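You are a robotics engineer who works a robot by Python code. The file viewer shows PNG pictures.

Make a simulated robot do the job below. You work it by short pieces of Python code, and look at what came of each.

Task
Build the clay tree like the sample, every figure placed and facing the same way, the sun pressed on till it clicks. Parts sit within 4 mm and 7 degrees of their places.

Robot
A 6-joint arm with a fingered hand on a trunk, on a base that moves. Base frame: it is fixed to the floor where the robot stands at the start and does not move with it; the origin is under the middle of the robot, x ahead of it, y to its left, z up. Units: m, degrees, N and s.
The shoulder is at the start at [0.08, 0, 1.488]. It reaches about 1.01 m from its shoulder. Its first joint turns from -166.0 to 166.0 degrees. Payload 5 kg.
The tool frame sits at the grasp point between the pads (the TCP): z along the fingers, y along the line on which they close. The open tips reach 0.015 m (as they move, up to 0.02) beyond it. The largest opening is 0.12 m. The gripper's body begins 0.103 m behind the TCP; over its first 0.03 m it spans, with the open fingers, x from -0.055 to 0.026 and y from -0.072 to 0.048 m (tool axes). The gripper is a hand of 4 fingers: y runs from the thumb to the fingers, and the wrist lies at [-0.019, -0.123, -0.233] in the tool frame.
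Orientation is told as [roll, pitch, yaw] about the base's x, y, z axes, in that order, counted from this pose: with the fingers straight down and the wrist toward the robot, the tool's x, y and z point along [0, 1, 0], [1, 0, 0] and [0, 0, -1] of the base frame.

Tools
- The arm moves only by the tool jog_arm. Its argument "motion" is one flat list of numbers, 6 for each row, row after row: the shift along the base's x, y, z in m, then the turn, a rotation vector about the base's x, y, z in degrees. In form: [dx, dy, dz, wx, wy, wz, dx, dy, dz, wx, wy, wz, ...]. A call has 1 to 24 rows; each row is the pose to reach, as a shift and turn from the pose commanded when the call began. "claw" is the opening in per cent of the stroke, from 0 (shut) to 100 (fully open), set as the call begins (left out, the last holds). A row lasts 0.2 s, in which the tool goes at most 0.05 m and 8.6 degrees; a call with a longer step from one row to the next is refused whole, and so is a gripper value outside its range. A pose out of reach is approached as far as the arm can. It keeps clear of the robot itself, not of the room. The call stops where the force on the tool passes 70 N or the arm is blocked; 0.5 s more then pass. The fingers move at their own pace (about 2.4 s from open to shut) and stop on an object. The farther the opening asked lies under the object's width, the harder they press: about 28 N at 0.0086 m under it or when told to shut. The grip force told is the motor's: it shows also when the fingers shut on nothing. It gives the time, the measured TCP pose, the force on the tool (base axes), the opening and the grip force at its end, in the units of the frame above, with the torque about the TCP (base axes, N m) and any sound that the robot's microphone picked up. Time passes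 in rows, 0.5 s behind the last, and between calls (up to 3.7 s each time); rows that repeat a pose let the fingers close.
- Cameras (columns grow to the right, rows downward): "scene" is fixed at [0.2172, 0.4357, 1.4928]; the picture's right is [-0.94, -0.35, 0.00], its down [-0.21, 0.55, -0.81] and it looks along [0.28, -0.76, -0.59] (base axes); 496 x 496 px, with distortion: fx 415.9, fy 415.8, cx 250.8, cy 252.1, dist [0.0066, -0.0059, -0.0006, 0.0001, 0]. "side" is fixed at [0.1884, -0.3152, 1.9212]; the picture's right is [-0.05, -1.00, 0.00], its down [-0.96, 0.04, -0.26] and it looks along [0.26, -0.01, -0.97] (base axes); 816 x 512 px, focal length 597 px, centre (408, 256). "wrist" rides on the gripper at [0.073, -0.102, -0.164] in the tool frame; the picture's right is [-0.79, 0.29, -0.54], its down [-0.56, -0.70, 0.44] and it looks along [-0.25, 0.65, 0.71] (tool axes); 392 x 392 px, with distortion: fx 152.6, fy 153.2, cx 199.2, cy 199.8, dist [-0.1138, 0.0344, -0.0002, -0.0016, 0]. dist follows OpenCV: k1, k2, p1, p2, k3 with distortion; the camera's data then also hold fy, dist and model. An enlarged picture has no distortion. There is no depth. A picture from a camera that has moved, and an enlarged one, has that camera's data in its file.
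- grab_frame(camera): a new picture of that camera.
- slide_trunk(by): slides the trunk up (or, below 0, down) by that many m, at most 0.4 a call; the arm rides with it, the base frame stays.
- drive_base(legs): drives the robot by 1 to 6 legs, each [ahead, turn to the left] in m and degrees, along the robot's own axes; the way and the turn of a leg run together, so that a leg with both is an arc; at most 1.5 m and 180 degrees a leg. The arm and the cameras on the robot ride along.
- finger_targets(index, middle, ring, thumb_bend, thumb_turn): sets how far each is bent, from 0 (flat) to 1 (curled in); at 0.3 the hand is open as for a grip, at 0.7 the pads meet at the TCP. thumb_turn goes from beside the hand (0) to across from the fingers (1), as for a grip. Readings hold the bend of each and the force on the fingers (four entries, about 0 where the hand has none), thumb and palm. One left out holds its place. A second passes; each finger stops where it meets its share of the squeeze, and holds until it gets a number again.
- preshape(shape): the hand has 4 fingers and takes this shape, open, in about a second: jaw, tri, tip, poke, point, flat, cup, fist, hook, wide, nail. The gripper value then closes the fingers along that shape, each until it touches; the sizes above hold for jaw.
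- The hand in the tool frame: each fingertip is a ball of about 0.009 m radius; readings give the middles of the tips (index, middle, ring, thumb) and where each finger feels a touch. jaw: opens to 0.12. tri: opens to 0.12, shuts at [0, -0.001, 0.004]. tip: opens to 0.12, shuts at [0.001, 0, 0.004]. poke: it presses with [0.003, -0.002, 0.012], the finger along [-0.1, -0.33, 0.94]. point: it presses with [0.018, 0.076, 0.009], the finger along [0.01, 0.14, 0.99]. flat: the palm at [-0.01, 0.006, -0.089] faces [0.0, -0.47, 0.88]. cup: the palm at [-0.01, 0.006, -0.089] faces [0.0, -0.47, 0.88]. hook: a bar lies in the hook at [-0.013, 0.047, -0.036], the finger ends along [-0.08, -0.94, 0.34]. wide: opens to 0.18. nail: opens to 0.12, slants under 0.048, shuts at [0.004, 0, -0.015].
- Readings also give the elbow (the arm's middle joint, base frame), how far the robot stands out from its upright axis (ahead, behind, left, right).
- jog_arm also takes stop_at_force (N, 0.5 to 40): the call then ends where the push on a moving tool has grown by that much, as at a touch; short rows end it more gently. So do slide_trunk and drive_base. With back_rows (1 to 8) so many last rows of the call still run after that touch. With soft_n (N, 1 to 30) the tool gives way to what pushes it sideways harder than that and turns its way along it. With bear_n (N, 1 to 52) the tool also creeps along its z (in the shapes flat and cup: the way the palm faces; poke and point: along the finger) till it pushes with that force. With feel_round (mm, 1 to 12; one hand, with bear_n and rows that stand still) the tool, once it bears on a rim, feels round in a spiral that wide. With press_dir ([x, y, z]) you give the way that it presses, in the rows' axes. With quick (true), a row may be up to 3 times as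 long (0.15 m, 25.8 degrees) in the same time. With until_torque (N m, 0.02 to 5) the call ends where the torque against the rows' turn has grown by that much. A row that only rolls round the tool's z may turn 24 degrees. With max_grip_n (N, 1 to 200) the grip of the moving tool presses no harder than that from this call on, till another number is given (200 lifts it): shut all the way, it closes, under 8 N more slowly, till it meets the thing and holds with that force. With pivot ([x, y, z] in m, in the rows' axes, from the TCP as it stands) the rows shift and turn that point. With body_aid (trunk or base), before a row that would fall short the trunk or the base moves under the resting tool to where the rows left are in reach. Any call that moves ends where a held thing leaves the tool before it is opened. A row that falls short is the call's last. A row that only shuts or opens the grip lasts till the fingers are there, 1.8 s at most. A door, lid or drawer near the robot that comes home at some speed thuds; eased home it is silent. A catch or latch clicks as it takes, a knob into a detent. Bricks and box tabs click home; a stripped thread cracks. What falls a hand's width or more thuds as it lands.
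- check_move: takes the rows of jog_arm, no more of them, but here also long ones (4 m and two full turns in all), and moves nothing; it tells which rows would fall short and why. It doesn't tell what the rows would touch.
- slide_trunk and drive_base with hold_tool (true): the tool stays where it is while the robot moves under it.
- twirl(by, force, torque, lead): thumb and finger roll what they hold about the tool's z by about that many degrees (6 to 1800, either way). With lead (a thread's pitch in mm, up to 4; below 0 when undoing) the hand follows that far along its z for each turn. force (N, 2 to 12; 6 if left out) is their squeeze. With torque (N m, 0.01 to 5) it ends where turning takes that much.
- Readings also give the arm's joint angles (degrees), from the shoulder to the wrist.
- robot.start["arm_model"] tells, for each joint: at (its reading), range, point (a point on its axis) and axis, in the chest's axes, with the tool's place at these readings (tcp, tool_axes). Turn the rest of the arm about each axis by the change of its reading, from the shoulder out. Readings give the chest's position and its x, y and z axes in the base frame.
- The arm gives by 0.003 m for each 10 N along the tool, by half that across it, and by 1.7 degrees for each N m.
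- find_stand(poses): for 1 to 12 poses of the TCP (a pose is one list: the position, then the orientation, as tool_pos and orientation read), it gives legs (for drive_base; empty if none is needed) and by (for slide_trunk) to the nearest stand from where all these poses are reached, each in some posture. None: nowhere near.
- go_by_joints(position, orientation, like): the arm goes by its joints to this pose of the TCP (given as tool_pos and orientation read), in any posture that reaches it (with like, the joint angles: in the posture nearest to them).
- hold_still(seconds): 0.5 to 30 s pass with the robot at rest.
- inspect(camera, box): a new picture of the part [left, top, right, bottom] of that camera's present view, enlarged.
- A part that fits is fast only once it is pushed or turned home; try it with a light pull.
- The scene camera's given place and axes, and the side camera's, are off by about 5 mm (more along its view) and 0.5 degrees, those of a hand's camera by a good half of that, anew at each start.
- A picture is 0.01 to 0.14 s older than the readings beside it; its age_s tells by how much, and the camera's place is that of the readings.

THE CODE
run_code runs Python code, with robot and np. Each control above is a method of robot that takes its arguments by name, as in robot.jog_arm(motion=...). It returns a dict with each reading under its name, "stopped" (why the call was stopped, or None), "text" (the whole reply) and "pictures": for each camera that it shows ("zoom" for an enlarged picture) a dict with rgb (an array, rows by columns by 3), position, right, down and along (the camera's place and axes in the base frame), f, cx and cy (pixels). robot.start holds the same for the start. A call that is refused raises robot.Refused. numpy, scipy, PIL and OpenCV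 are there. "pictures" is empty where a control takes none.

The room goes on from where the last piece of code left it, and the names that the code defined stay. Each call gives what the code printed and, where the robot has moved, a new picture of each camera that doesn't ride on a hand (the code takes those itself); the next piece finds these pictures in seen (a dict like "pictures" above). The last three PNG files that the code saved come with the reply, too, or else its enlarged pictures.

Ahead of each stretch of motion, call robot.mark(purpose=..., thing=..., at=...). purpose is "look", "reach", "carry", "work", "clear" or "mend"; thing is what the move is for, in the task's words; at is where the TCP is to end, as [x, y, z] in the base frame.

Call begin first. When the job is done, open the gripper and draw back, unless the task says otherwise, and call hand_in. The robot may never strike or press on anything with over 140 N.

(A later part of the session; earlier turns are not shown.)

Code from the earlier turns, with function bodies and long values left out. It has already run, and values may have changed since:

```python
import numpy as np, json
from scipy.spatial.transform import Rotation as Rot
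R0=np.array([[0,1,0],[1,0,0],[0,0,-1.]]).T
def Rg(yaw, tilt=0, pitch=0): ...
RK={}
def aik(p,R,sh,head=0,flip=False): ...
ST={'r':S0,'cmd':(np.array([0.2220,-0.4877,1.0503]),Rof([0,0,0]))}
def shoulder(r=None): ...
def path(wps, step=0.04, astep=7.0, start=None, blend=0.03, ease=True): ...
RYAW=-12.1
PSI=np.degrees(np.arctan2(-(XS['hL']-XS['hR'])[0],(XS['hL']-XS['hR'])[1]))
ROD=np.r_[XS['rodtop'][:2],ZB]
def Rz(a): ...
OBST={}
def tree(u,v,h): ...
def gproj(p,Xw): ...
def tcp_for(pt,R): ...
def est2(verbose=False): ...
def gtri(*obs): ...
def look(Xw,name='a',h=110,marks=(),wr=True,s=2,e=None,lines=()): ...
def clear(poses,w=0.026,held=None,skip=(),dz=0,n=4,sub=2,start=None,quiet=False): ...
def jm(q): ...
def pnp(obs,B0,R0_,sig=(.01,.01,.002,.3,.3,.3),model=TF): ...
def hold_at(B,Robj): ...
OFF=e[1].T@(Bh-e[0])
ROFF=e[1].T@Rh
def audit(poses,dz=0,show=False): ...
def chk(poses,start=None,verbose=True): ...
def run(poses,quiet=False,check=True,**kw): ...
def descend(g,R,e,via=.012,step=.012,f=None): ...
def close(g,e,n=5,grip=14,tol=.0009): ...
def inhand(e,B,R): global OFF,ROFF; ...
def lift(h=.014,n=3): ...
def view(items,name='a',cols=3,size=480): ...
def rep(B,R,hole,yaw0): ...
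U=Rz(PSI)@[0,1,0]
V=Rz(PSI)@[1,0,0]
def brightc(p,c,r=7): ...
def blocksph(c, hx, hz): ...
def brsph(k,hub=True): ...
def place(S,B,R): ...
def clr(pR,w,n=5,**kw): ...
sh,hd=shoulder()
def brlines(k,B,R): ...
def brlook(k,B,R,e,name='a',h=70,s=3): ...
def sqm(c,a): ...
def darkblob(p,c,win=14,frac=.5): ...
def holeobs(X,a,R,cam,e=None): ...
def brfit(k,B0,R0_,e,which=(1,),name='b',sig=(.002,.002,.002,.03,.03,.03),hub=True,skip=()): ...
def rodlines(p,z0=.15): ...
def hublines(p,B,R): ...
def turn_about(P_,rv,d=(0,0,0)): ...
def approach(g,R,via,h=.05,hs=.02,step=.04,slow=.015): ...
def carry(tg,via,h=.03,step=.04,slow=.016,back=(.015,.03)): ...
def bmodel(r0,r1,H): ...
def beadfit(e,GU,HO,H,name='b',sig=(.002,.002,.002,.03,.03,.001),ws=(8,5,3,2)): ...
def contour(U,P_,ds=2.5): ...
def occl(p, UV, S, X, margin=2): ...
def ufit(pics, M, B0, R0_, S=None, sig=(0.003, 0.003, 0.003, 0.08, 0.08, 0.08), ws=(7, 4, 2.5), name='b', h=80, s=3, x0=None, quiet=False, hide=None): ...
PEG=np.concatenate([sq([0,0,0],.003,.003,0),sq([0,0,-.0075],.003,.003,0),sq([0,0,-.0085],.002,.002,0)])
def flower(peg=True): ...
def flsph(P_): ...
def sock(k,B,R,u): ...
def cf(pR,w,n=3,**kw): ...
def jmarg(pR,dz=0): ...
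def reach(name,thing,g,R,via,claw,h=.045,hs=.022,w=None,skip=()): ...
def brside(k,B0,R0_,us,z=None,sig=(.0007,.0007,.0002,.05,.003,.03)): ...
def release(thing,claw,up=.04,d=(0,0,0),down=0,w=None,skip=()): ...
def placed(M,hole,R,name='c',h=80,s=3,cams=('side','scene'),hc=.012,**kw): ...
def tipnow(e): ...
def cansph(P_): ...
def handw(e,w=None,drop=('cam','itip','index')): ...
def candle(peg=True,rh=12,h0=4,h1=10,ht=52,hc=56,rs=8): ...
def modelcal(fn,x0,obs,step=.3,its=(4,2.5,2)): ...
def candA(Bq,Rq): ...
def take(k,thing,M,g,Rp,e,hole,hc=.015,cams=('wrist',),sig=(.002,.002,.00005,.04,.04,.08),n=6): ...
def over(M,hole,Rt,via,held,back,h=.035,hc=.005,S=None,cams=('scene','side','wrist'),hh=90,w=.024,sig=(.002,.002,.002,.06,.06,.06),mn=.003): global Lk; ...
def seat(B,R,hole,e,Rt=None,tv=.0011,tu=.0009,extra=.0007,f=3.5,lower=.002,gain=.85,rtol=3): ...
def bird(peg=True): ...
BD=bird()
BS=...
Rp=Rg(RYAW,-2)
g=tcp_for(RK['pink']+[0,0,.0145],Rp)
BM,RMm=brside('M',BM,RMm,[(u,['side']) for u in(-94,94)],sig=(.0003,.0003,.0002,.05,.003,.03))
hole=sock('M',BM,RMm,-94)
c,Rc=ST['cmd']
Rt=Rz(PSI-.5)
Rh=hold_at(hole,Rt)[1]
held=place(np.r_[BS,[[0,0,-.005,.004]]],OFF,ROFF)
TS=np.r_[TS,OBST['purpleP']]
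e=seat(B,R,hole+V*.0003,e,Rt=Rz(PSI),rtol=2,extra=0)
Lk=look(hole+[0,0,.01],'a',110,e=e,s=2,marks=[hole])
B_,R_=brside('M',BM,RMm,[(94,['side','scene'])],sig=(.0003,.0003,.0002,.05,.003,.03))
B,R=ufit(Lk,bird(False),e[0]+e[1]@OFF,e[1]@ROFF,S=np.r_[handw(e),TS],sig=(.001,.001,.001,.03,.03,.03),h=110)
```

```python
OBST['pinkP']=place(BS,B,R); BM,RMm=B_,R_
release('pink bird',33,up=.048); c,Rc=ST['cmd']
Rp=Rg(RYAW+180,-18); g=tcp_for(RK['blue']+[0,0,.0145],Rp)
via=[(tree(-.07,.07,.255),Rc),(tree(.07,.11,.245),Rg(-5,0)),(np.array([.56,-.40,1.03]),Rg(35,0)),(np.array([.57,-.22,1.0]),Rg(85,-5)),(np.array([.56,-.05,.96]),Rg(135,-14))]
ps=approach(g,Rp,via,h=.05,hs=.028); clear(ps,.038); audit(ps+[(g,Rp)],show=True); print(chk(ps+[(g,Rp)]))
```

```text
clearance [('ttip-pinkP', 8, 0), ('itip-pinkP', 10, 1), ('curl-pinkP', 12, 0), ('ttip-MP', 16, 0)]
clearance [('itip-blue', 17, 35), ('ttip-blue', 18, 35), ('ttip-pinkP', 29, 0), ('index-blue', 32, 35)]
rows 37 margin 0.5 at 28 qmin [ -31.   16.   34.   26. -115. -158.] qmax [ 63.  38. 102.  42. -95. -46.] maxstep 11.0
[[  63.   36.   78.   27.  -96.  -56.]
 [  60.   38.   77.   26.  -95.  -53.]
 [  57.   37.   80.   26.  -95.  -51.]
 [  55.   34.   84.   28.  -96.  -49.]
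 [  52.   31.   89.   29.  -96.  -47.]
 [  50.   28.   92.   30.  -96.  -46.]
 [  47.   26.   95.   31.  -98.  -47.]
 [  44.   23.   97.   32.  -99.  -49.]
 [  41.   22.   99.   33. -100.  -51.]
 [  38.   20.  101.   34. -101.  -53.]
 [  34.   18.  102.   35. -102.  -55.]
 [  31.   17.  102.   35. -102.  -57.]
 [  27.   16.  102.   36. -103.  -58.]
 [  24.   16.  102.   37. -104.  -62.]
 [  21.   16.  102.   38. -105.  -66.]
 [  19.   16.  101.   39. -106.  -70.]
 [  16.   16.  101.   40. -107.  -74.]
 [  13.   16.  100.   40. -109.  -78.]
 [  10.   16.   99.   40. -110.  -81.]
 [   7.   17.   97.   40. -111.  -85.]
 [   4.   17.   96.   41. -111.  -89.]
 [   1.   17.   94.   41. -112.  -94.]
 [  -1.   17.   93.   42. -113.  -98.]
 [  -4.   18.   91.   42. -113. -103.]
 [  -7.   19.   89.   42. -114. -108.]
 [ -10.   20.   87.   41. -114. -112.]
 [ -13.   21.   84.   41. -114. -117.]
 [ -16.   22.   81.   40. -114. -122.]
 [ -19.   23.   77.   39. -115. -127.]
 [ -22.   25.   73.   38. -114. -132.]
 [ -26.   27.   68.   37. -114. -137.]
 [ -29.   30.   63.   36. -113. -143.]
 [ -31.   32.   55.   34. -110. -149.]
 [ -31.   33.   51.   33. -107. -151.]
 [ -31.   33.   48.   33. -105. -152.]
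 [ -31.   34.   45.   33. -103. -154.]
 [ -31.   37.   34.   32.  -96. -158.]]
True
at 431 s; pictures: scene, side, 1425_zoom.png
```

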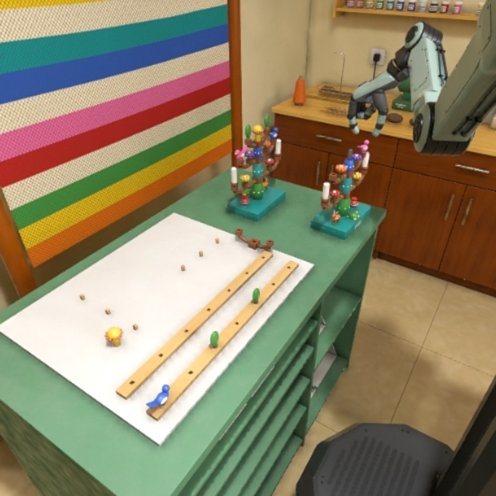

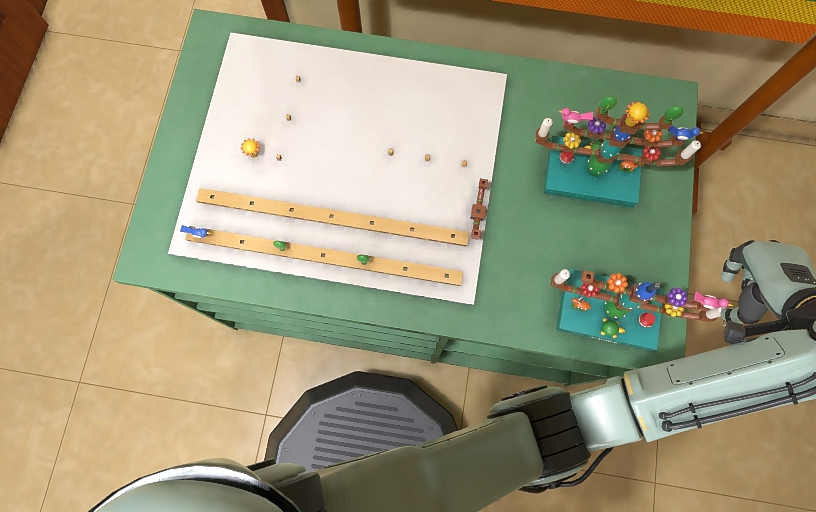

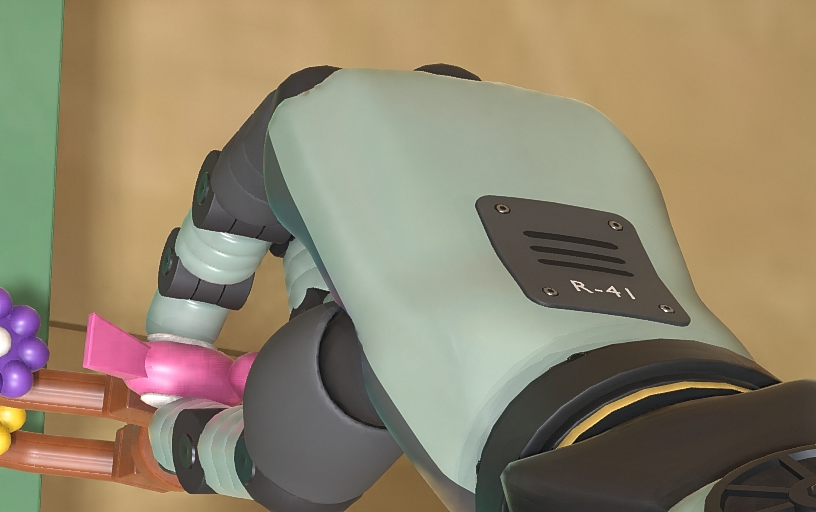

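```python
via=[(tree(-.07,.07,.255),Rc),(tree(.07,.11,.245),Rg(-5,0)),(np.array([.56,-.40,1.0]),Rg(35,-8)),(np.array([.58,-.22,.955]),Rg(85,-18)),(np.array([.565,-.04,.93]),Rg(135,-20))]
ps=approach(g,Rp,via,h=.05,hs=.028); m=clear(ps,.038); audit(ps+[(g,Rp)]); sh,hd=shoulder(); assert min(jm(aik(p,R,sh,hd)) for p,R in ps)>4
e=reach('blue bird','blue bird',g,Rp,via,33,h=.05,hs=.028)
Lk=look(RK['blue']+[0,0,.015],'a',110,e=e,marks=[RK['blue']+Rz(RYAW)@[0,-.0128,.0279]])
BM,RMm=brside('M',BM,RMm,[(94,['side'])],sig=(.0003,.0003,.0002,.001,.003,.03))
placed(bird(False),sock('M',BM,RMm,-94),RMm,h=110,s=2);
```

```text
clearance [('itip-blue', 17, 35), ('ttip-blue', 18, 35), ('ttip-pinkP', 29, 0), ('index-blue', 32, 35)]
rows 37 margin 3.2 at 31 qmin [ -31.    9.   34.   26. -112. -158.] qmax [ 63.  38. 105.  42. -94. -46.] maxstep 11.0
Traceback (most recent call last):
  File "code185", line 2, in <module>
    ps=approach(g,Rp,via,h=.05,hs=.028); m=clear(ps,.038); audit(ps+[(g,Rp)]); sh,hd=shoulder(); assert min(jm(aik(p,R,sh,hd)) for p,R in ps)>4
                                                                                                        ^^^^^^^^^^^^^^^^^^^^^^^^^^^^^^^^^^^^^^^
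AssertionError
at 431 s; pictures: none, as the robot has not moved
```

```python
Rp=Rg(RYAW+180,-20); g=tcp_for(RK['blue']+[0,0,.0145],Rp)
via[-1]=(np.array([.565,-.04,.915]),Rg(135,-22))
ps=approach(g,Rp,via,h=.04,hs=.028); assert min(jm(aik(p,R,sh,hd)) for p,R in ps)>4
e=reach('blue bird','blue bird',g,Rp,via,33,h=.04,hs=.028)
Lk=look(RK['blue']+[0,0,.015],'a',110,e=e,marks=[RK['blue']+Rz(RYAW)@[0,-.0128,.0279]])
BM,RMm=brside('M',BM,RMm,[(94,['side'])],sig=(.0003,.0003,.0002,.001,.003,.03))
placed(bird(False),sock('M',BM,RMm,-94),RMm,h=110,s=2);
```

```text
clearance [('itip-blue', 18, 34), ('ttip-blue', 18, 34), ('ttip-pinkP', 29, 0), ('index-blue', 31, 34)]
rows 36 margin 5.1 at 31 qmin [ -30.    9.   35.   26. -110. -159.] qmax [ 63.  38. 105.  43. -94. -46.] maxstep 10.0
t 438.9 stop None p [0.5389 0.0693 0.866 ] o [-20.5, -0.2, 167.8] p-cmd mm [ 0.7 -0.9  0.1] F [-0.1, -0.2, -1.3] w 0.0367 g 0.0 q [-30.1, 33.6, 0.0, 44.9, 34.4, -102.6, -155.5] chest [0.0163, -0.1905, 1.5144]
    ["joints allow a turn about the tool's z of: [310.0, -20.0]"]
screw shift mm [-0.97  0.42 -0.22]
above blue bird est-cmd mm [ 0.3  0.2 -0.1] deg [ 0.51  0.12 -0.09]
res [0.7 0.1]
M hub top [  0.1   0.1 143.9] rot (about v,u,z) [ 0.29 -0.03 -0.88]
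  placed: vs socket mm [-0.7  1.4  2.9] rot vs tree [ 0.2 -0.9 -2.6]
at 439 s; pictures: scene, side, a.png, c.png
```

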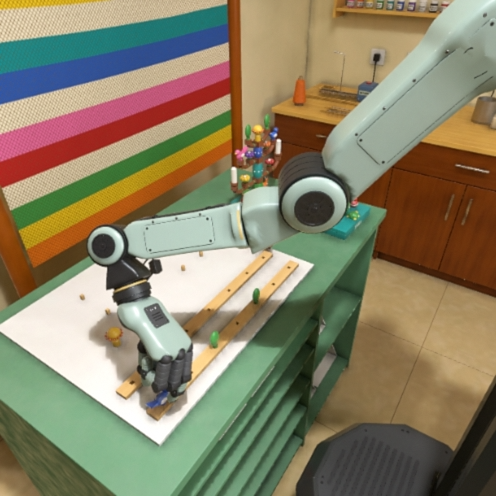

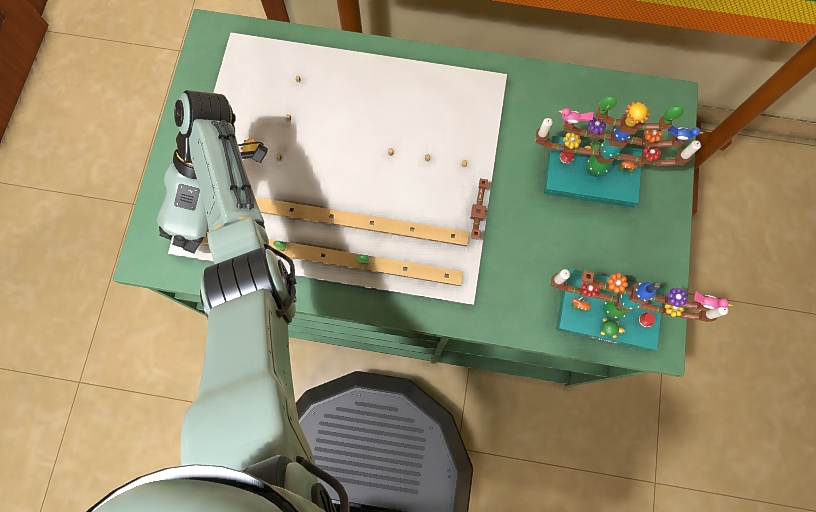

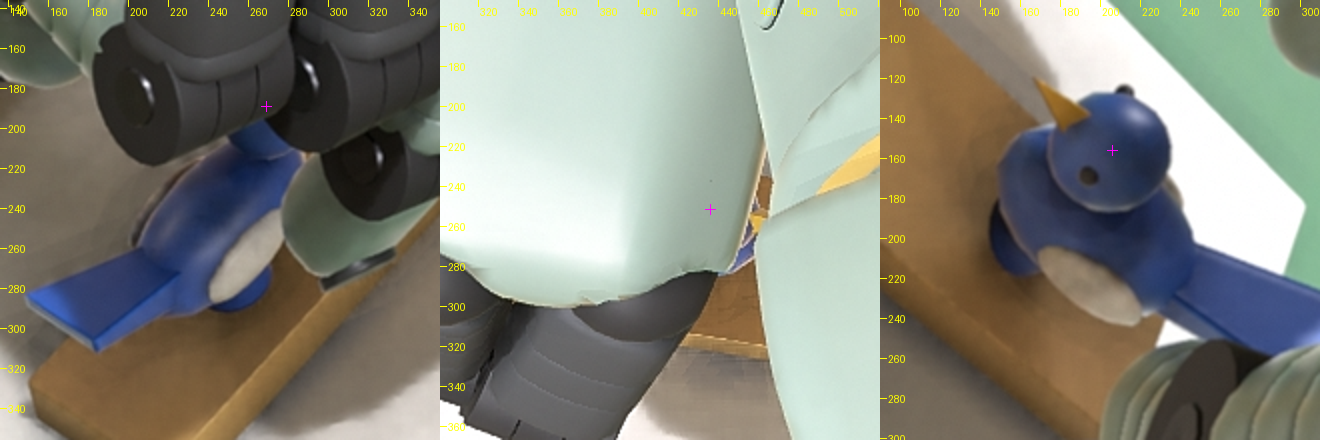

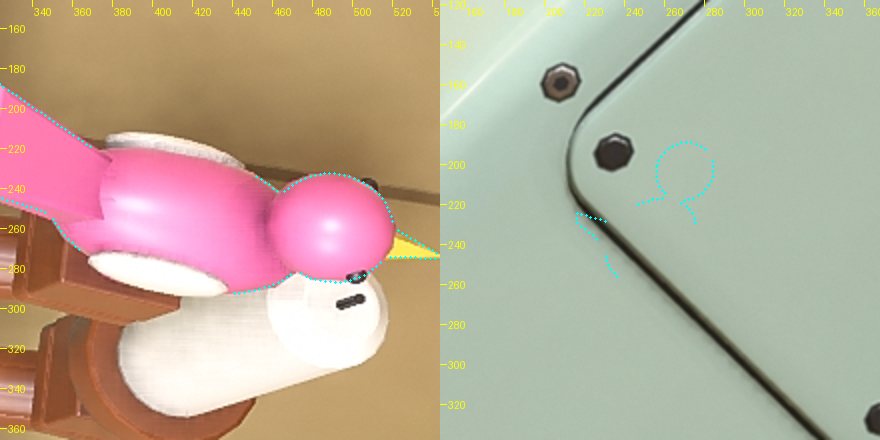

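```python
RMm=Rz(np.degrees(np.arctan2(RMm[1,0],RMm[0,0]))); BM,RMm=brside('M',tree(0,0,.1439)+[0,-.0002,0],RMm,[(94,['side'])],sig=(.0003,.0003,.0002,.001,.003,.03))
e=descend(g,Rp,e); e=close(g,e,n=6)
Lk=look(RK['blue']+[0,0,.018],'a',110,e=e,s=2)
B,R=ufit({k:Lk[k] for k in('scene','wrist')},bird(False),RK['blue'],Rz(RYAW),S=handw(e,drop=('cam',)),sig=(.002,.002,.0005,.08,.08,.1),h=110,ws=(9,6,4,2.5))
```

```text
res [0.4 0.1]
M hub top [  0.   -0.1 143.9] rot (about v,u,z) [-0.01  0.01 -0.97]
screw shift mm [-0.81  0.36 -0.17]
at grasp est-cmd mm [-0.5  1.2  0.9] deg [ 0.54  0.06 -0.13]
t 441.6 stop None p [0.5384 0.0703 0.8385] o [-20.5, -0.2, 167.8] p-cmd mm [-0.2  1.2  1.4] F [-0.6, -0.5, 0.1] w 0.0109 g 13.6 q [-30.1, 36.4, 0.0, 34.7, 33.7, -96.4, -159.6] chest [0.0159, -0.1909, 1.5144]
    ['mean force: [-0.21, 0.07, 0.14]', 'touch: [[0.002, 0.0067, 0.0054], -, -, [0.0011, -0.0122, 0.0032]]', "joints allow a turn about the tool's z of: [310.0, -20.0]"]
[0.0029, 0.0115, 0.0051] [0.0006, -0.0194, 0.0024] [13.0, 0.0, 0.1, 0.1, 13.2, 0.0]
shift mm [2.14 0.25 0.24] rot [ 0.6 -3.5  0.9] res [(60, -0.3, 0.5), (35, 0.2, 0.8)]
at 442 s; pictures: scene, side, a.png, b.png
```

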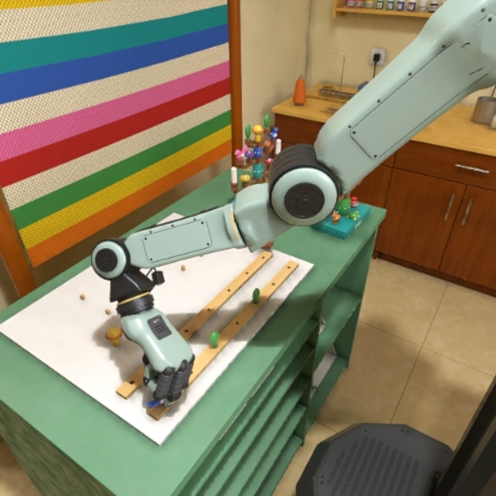

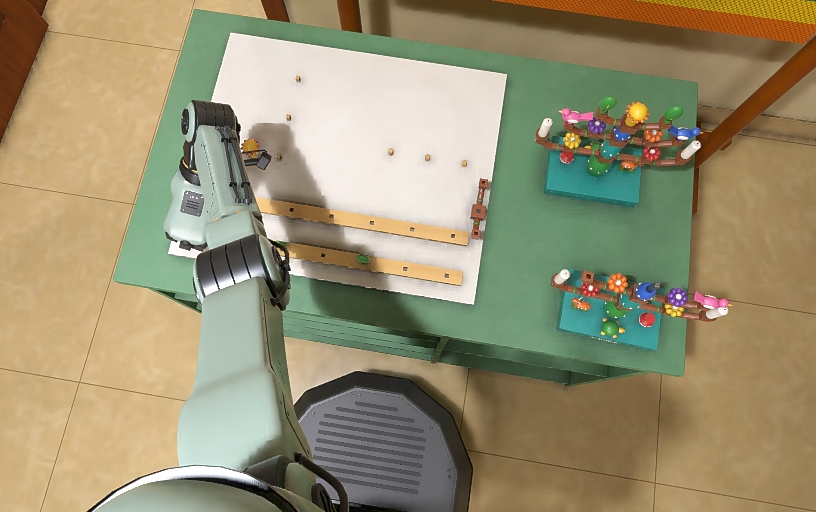

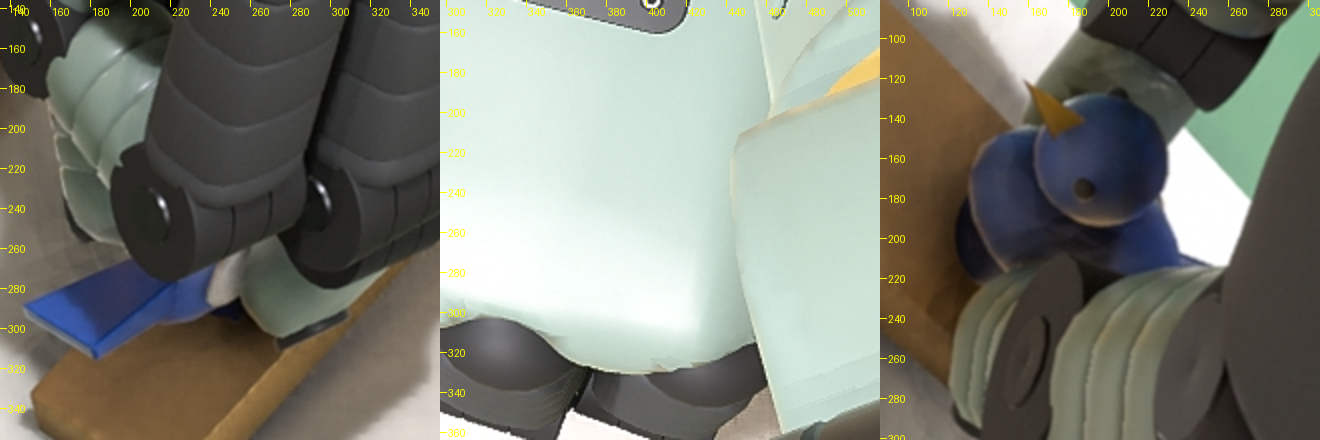

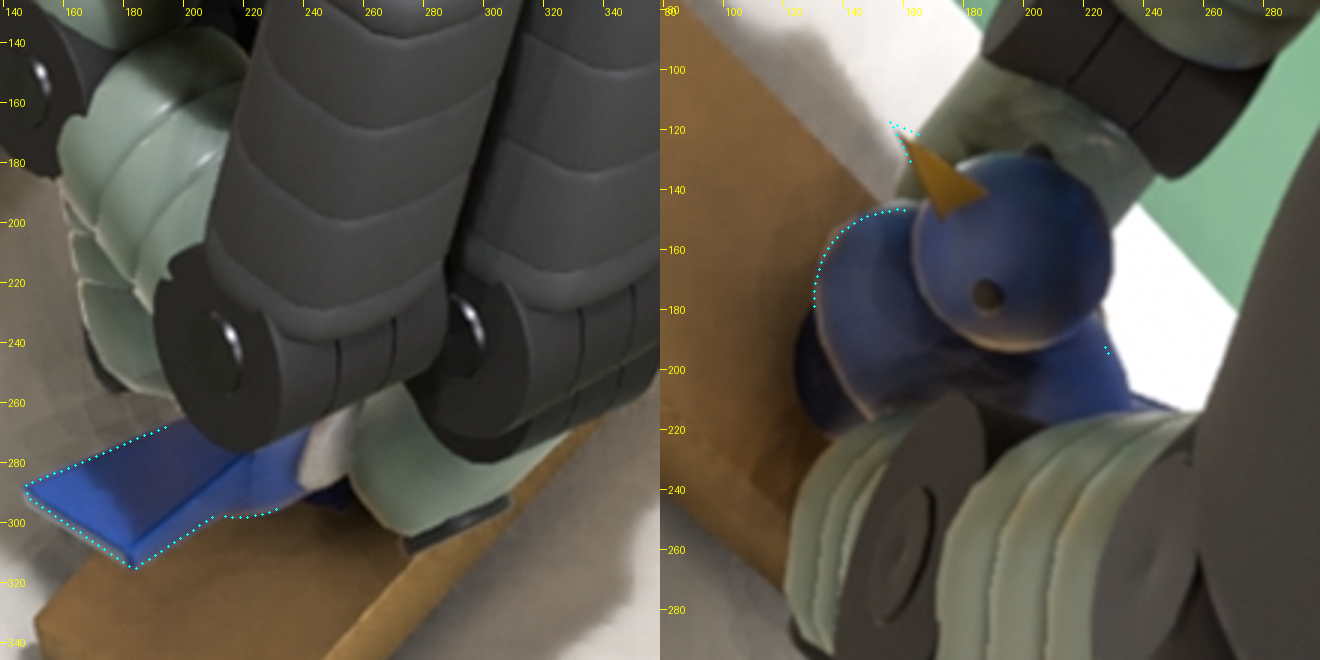

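```python
Mb=bird(False); Mb[1]=(Mb[1][0],True); Mb[3]=(Mb[3][0],False)
B,R=ufit({k:Lk[k] for k in('scene','wrist')},Mb,RK['blue'],Rz(RYAW),S=handw(e),sig=(.0015,.0015,.0005,.06,.06,.06),h=110,ws=(7,4,2.5),name='c',hide={'scene':lambda UV:(UV[:,0]>192)&(UV[:,1]<285)})
inhand(e,B,R); del OBST['blue']; hole=sock('M',BM,RMm,94); OBST['MP']=place(brsph('M'),BM,RMm)
robot.mark(purpose='carry',thing='blue bird',at=list(map(float,hole+[0,0,.02]))); lift(.014,3); assert ST['r']['grasp_force']>12.5
c,Rc=ST['cmd']; Rt=Rz(PSI+180); Rh=hold_at(hole,Rt)[1]; print(Rot.from_matrix(Rh@R0.T).as_euler('xyz',degrees=True))
held=place(np.r_[BS,[[0,0,-.005,.004]]],OFF,ROFF)
via=[(c+[0,-.005,.04],Rg(163,-21)),(np.array([.57,-.04,.925]),Rg(128,-22)),(np.array([.58,-.20,.965]),Rg(80,-20)),(np.array([.54,-.38,1.03]),Rg(32,-20)),(np.array([.46,-.53,1.06]),Rg(-8,-20))]
tg=hold_at(hole+[0,0,.0155],Rt); ps=carry(tg,via,h=.03,back=(.018,.018)); audit(ps); assert min(jm(aik(p,R_,sh,hd)) for p,R_ in ps)>4
Mb=bird(); Mb[1]=(Mb[1][0],True)
e,B,R=over(Mb,hole,Rt,via,held,(.018,.018),h=.03,hh=110,hc=.01,w=.016)
```

```text
shift mm [ 1.24 -0.21  0.18] rot [-0.1  0.5  1.1] res [(61, -0.4, 0.5), (124, -1.2, 1.4)]
grip 14.1 0.0108 [13.1, 0.0, 0.0, 0.1, 13.5, 0.1]
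[-20.6588   0.2167 -16.3409]
rows 32 margin 8.7 at 1 qmin [ -29.    1.   55.    8. -106. -149.] qmax [ 46.  30. 125.  43. -82. -41.] maxstep 8.0
clearance [('held-MP', 6, 30), ('held-rack2', 21, 0), ('ttip-MP', 22, 30), ('itip-MP', 22, 30), ('held-orangeP', 25, 30)]
rows 32 margin 8.7 at 1 qmin [ -29.    1.   55.    8. -106. -149.] qmax [ 46.  30. 125.  43. -82. -41.] maxstep 8.0
t 449.8 stop None p [ 0.3919 -0.6127  1.0316] o [-20.9, 0.1, -15.9] p-cmd mm [ 1.5 -1.7 -0.5] F [0.3, -0.2, -0.4] w 0.0106 g 14.3 q [46.5, 2.9, 0.0, 119.1, 11.0, -81.7, -46.5] chest [0.0156, -0.1905, 1.5135]
    ['touch: [[0.0014, 0.0063, 0.0048], -, -, [-0.0008, -0.0111, 0.0039]]', "joints allow a turn about the tool's z of: [130.0, -60.0]"]
screw shift mm [ 0.3  -0.84  0.37]
over socket est-cmd mm [ 1.  -2.7 -0.3] deg [-0.25 -0.05  0.45]
shift mm [ 2.41 -3.09 -0.61] rot [-3.5 -4.9 -2.9] res [(78, -0.1, 0.5), (121, -1.3, 1.8)]
tip-hole mm [ 4.1 -6.5  6.2] rot err [-3.6 -5.  -2.3]
at 450 s; pictures: scene, side, c.png, a.png, b.png
```

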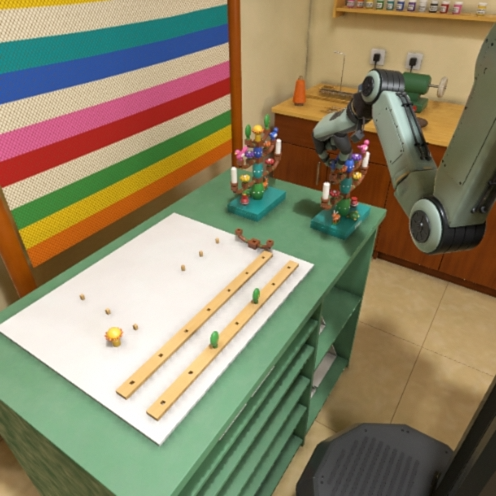

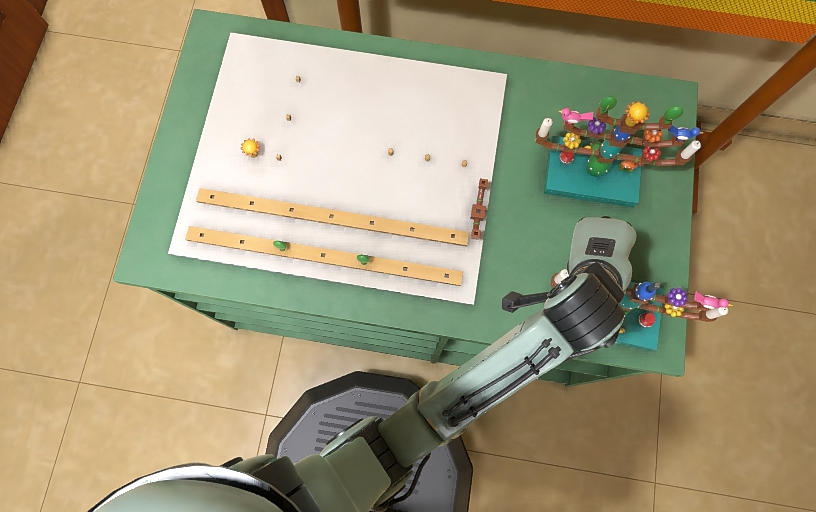

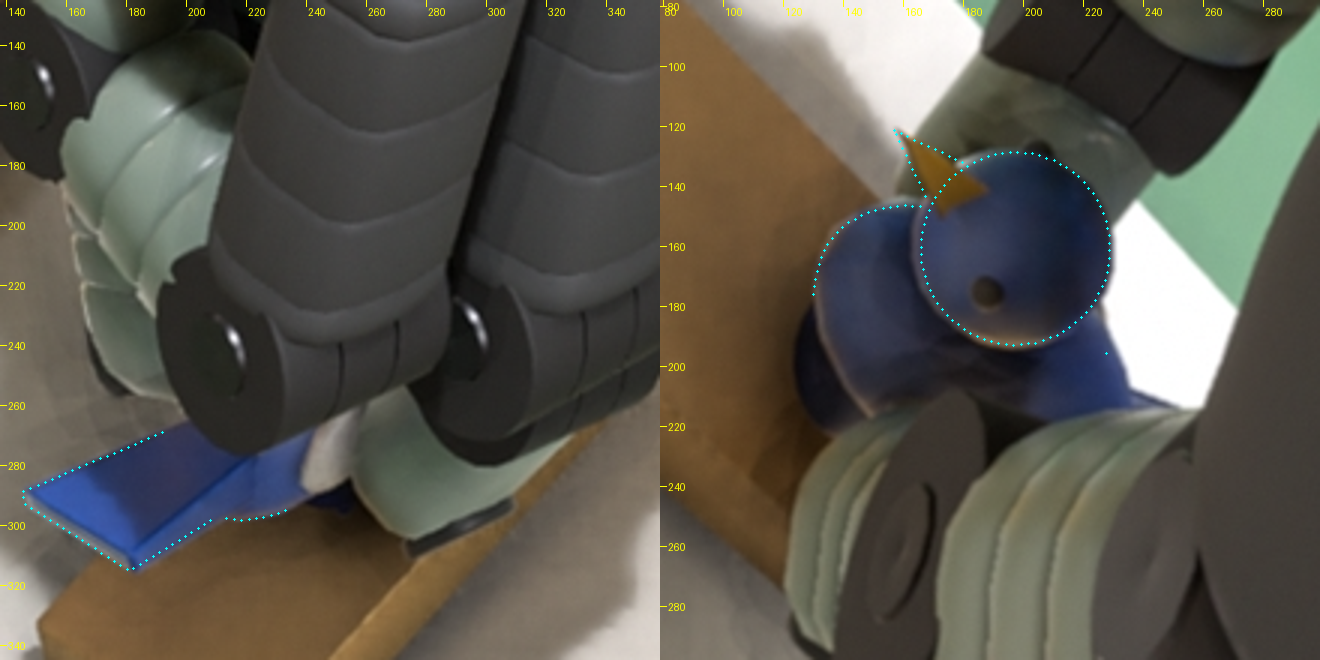

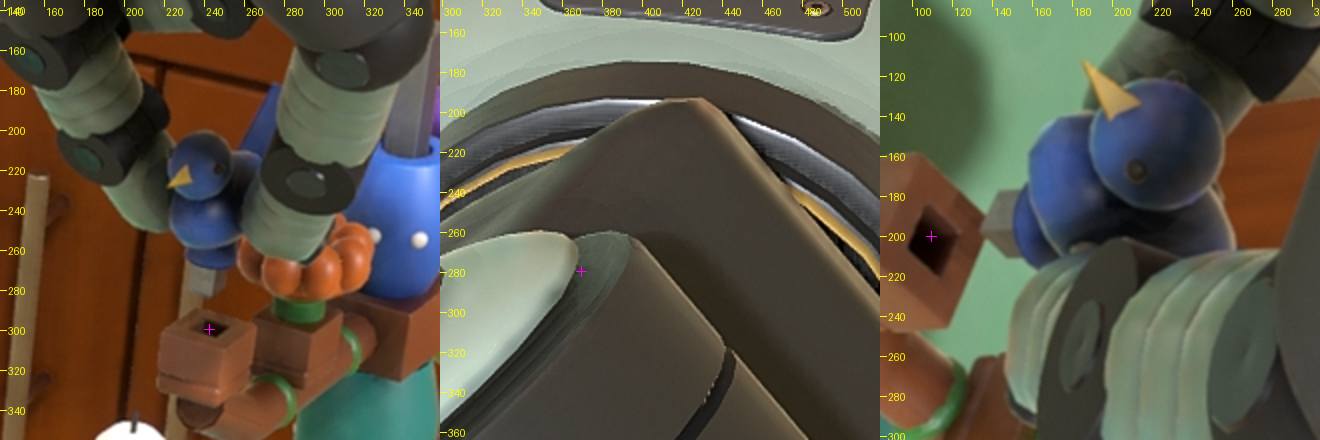

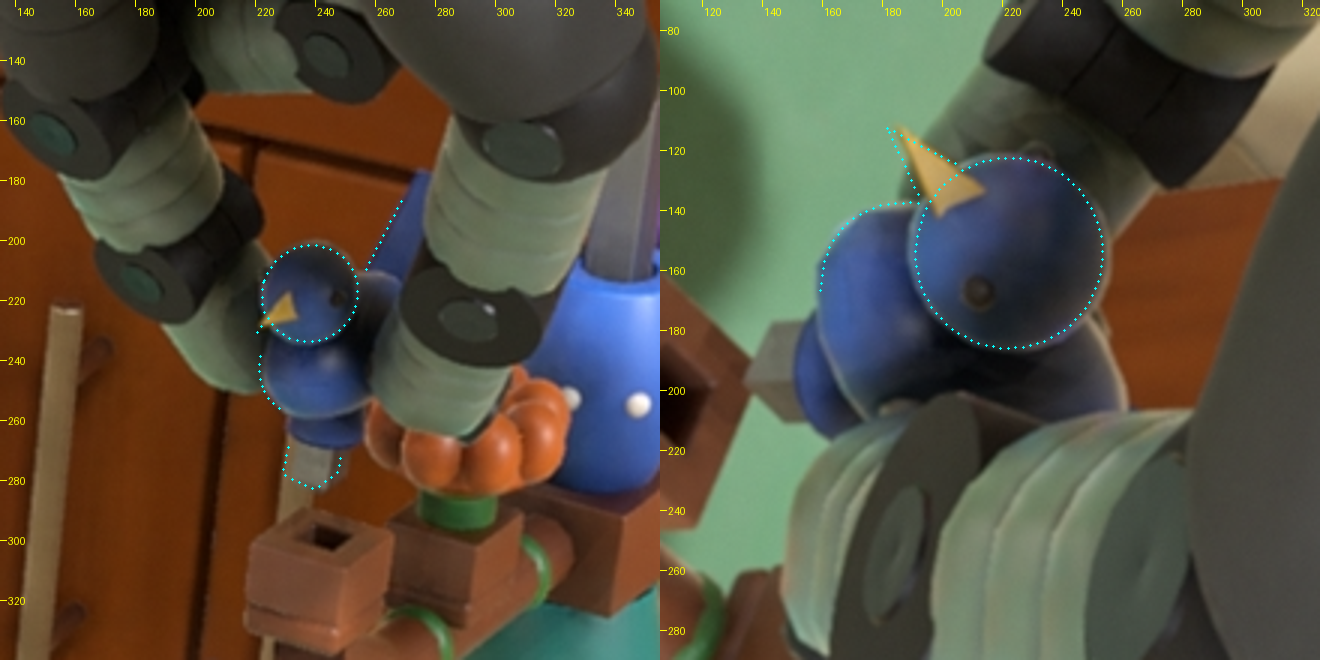

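```python
print(hole, e[0], B, PEG.min(0), PEG.max(0))
```

```text
[ 0.3873 -0.6113  0.9981] [ 0.3913 -0.6137  1.0319] [ 0.3907 -0.6172  1.0127] [-0.003  -0.003  -0.0085] [0.003 0.003 0.   ]
at 450 s; pictures: none, as the robot has not moved
```

```python
e=est2()
Lk=look(B+[0,0,.008],'a',130,e=e,s=2,marks=[hole])
view([(Lk['scene'],gproj(Lk['scene'],B+[0,0,.008]),130),(Lk['wrist'],gproj(Lk['wrist'],B+[0,0,.008]),130)],'b',2,size=800)
```

```text
tile 0 x0,y0 120 117 scale 3
tile 1 x0,y0 65 64 scale 3
at 450 s; pictures: a.png, b.png
```

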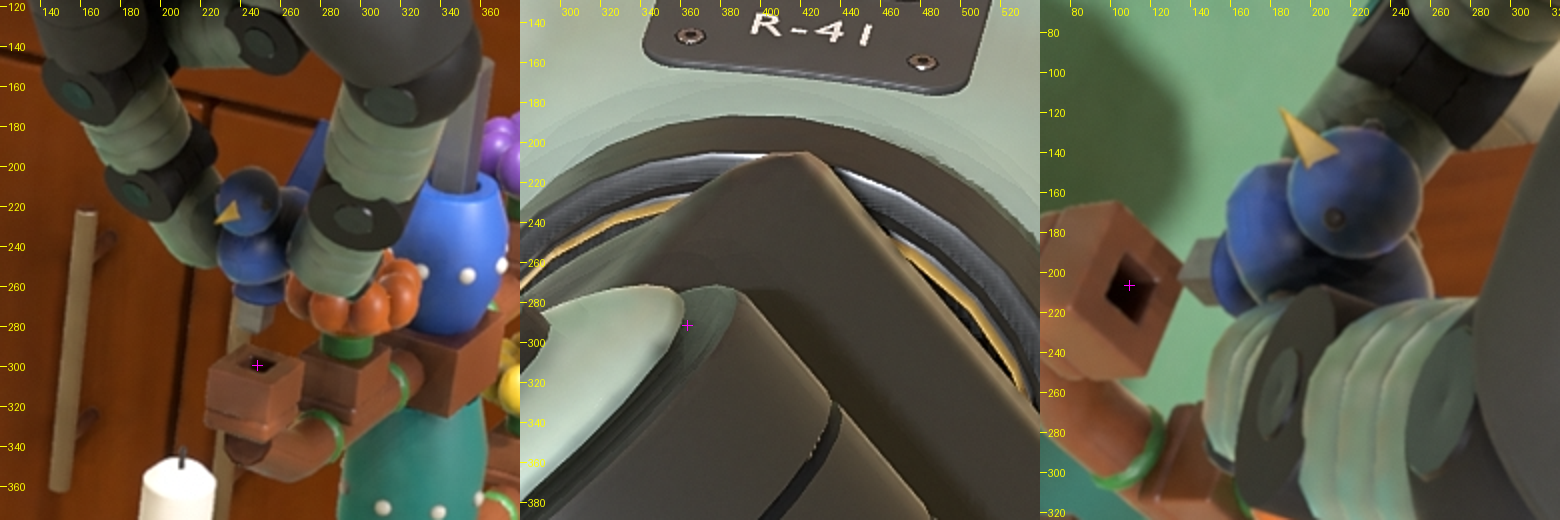

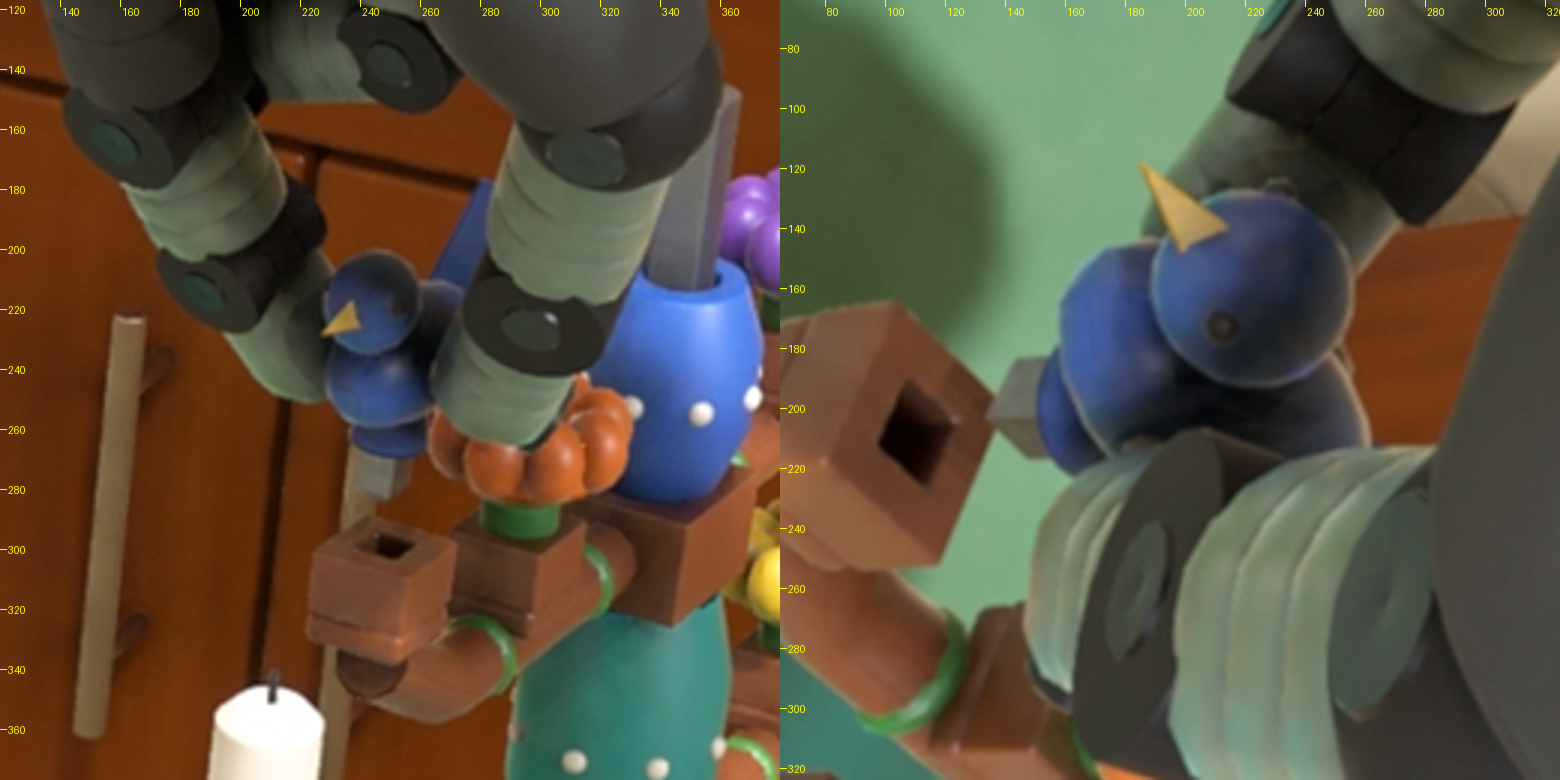

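```python
def boxlines(B_,R_,a=.003,z0=-.0085,z1=0):
    c=np.array([[a,a],[a,-a],[-a,-a],[-a,a],[a,a]])
    L=[B_+np.c_[c,np.full(5,z)]@R_.T for z in(z0,z1)]
    L+=[B_+np.array([[*q,z0],[*q,z1]])@R_.T for q in c[:4]]
    return L
Bh=e[0]+e[1]@OFF; Rh=e[1]@ROFF
print('hand pred'); rep(Bh,Rh,hole,PSI+180); print('fit'); rep(B,R,hole,PSI+180)
its=[]
for cam in('scene','wrist'):
    p=Lk[cam]; c=gproj(p,hole+[0,0,.007])
    its.append((p,c,40,{}))
    its.append((p,c,40,dict(lines=[gproj(p,l) for l in boxlines(Bh,Rh)+boxlines(hole,RMm,.0035,0,0)[:1]])))
    its.append((p,c,40,dict(lines=[gproj(p,l) for l in boxlines(B,R)+boxlines(hole,RMm,.008,0,0)[:1]])))
view(its,'a',3,size=560)
```

```text
hand pred
tip-hole mm [ 1.  -2.9  6.7] rot err [-0.2 -0.   0.4]
fit
tip-hole mm [ 4.1 -6.5  6.2] rot err [-3.6 -5.  -2.3]
tile 0 x0,y0 210 245 scale 7
tile 1 x0,y0 210 245 scale 7
tile 2 x0,y0 210 245 scale 7
tile 3 x0,y0 90 165 scale 7
tile 4 x0,y0 90 165 scale 7
tile 5 x0,y0 90 165 scale 7
at 450 s; pictures: a.png
```

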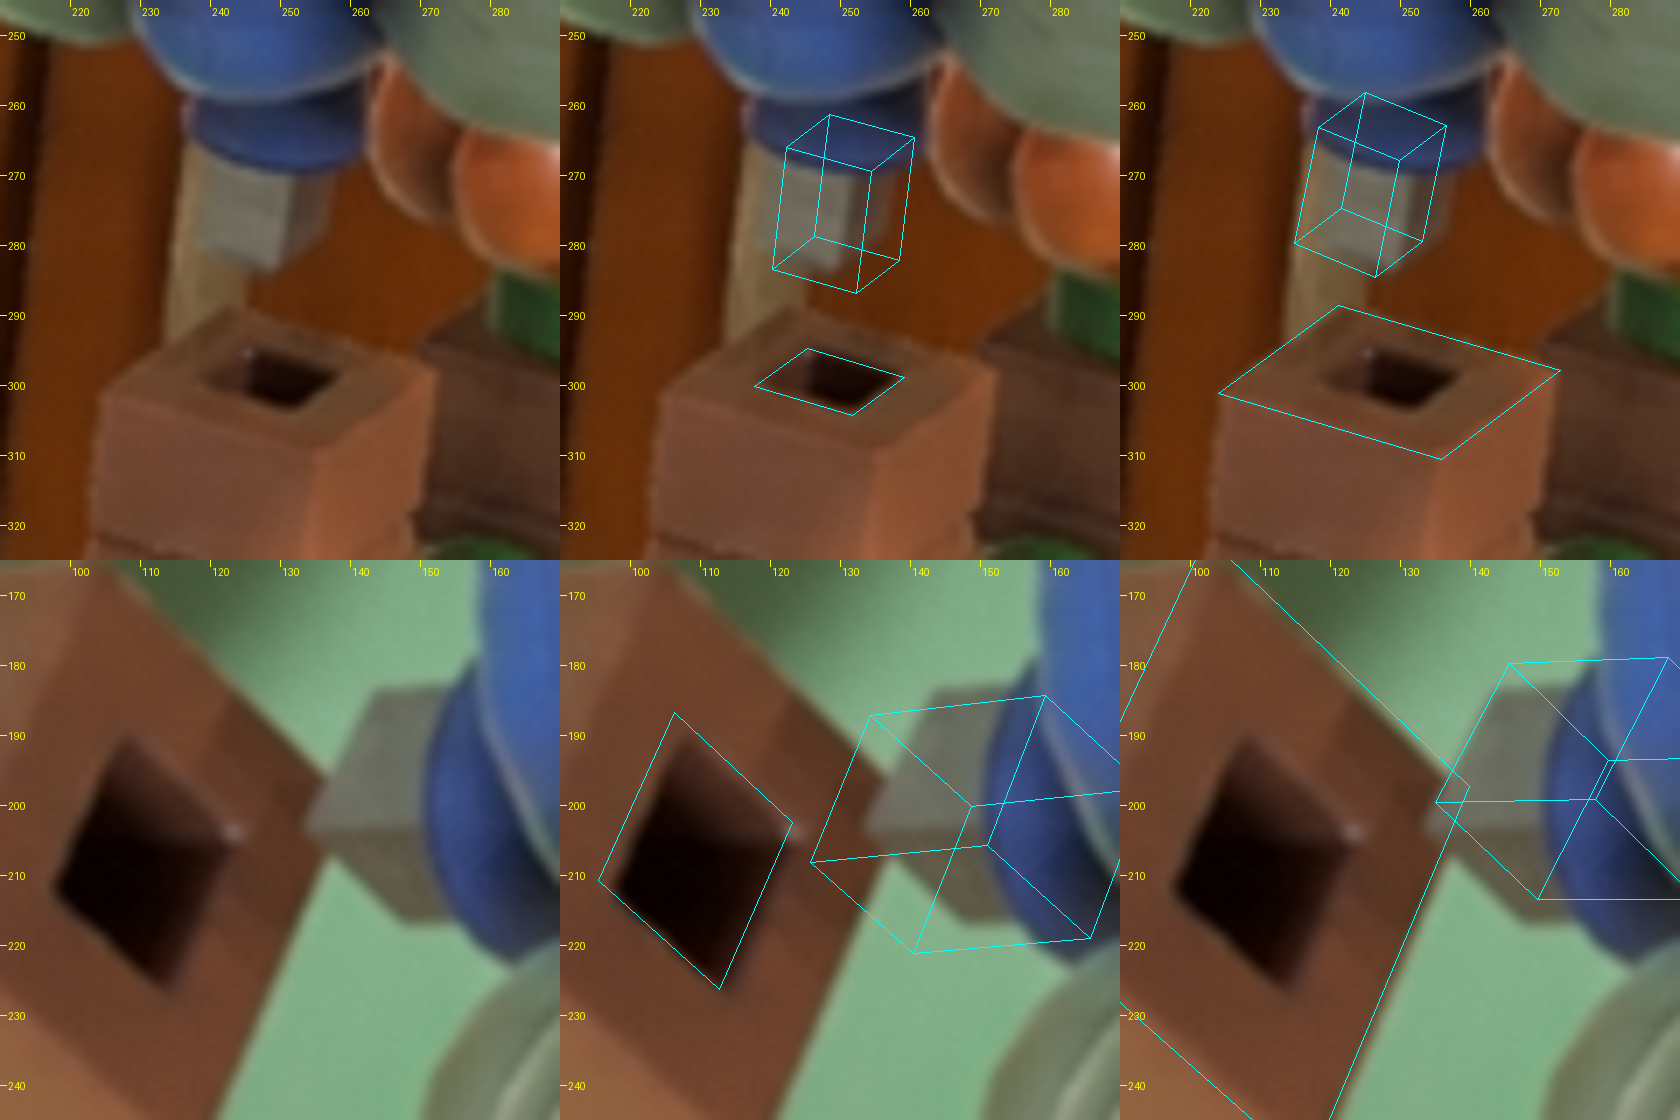

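```python
ps_,pw_=Lk['scene'],Lk['wrist']; ds=np.array([.05,-.5]); dw=np.array([1.7,1.5])
obs=[(ps_,(3,-3,-8.5),np.array([249.3,283.9])-ds),(ps_,(-3,-3,-8.5),np.array([238.1,279.7])-ds),(ps_,(3,3,-8.5),np.array([256.6,278.2])-ds),
(pw_,(3,-3,-8.5),np.array([133.3,203.7])-dw),(pw_,(-3,-3,-8.5),np.array([143.4,183.6])-dw),(pw_,(3,3,-8.5),np.array([147.9,217.])-dw),
(ps_,(0,-27.4,27.5),np.array([227,228.5])-ds),(pw_,(0,-27.4,27.5),np.array([185,117.5])-dw),
(ps_,(0,-12.8,27.9),np.array([244.3,217.2])-ds),(pw_,(0,-12.8,27.9),np.array([222.5,160])-dw),
(ps_,(6.1,-16,30),np.array([253,218])-ds),(pw_,(6.1,-16,30),np.array([212,173])-dw)]
B2,R2=pnp(obs,Bh,Rh,sig=(.003,.003,.003,.1,.1,.1)); rep(B2,R2,hole,PSI+180)
for i in range(3):
    X,er=gtri((ps_,obs[i][2]),(pw_,obs[i+3][2])); print(obs[i][1],(Rt.T@(X-hole)*1e3).round(1),round(er*1e3,2))
for i in (6,8,10):
    X,er=gtri((ps_,obs[i][2]),(pw_,obs[i+1][2])); print(obs[i][1],(Rt.T@(X-hole)*1e3).round(1),round(er*1e3,2))
print(Rt.T@(B2+R2@[0,0,-.0085]-hole)*1e3)
```

```text
res [-0.  -0.1 -0.4 -0.3 -0.5  0.7 -0.1  0.2 -0.   0.2 -0.1  0.7  0.   0.2 -0.8 -0.1  0.1 -1.3  1.  -0.4  0.5  0.6  0.2 -0.1]
tip-hole mm [ 2.5 -4.   7.5] rot err [-2.8 -3.  -2.8]
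(3, -3, -8.5) [-0.6  0.1  7.2] 0.12
(-3, -3, -8.5) [-6.5  0.3  7.6] 0.3
(3, 3, -8.5) [0.1 5.2 8.3] 0.31
(0, -27.4, 27.5) [ -2.9 -25.   42.4] 0.07
(0, -12.8, 27.9) [ -2.  -10.6  42.7] 0.03
(6.1, -16, 30) [  4.2 -14.7  45.2] 0.42
[-3.4342  3.2015  7.5442]
at 450 s; pictures: none, as the robot has not moved
```

```python
B,R=B2,R2; inhand(e,B,R); ST['cmd']=e
Rt=Rz(PSI+180-.5)
tg=hold_at(hole+[0,0,.0085+.0045],Rt); print(tg[0]-e[0], clr(tg,.024) if False else '')
ps=path([tg],step=.01,astep=5,ease=False)+[tg]; m=clear(ps,.024); print(m)
robot.mark(purpose='carry',thing='blue bird',at=list(map(float,tg[0]-[0,0,.013])))
run(ps,quiet=True); e=est2(); print((tipnow(e)-hole)*1e3)
Bh=e[0]+e[1]@OFF; Rh=e[1]@ROFF
Lk=look(B+[0,0,.008],'b',130,e=e,s=2,marks=[hole])
its=[]
for cam in('scene','wrist'):
    p=Lk[cam]; c=gproj(p,hole+[0,0,.005])
    its.append((p,c,40,{}))
    its.append((p,c,40,dict(lines=[gproj(p,l) for l in boxlines(Bh,Rh)+boxlines(hole,RMm,.0035,0,0)[:1]])))
view(its,'a',2,size=640)
```

```text
[-0.0012  0.0027 -0.0031] 
clearance [('itip-MP', 20, 1), ('ttip-MP', 21, 0), ('ttip-orangeP', 30, 0), ('itip-orangeP', 32, 1)]
0.01983554896366455
[-0.0277  0.8807  4.9471]
tile 0 x0,y0 204 249 scale 8
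tile 1 x0,y0 204 249 scale 8
tile 2 x0,y0 88 161 scale 8
tile 3 x0,y0 88 161 scale 8
at 451 s; pictures: scene, side, b.png, a.png
```

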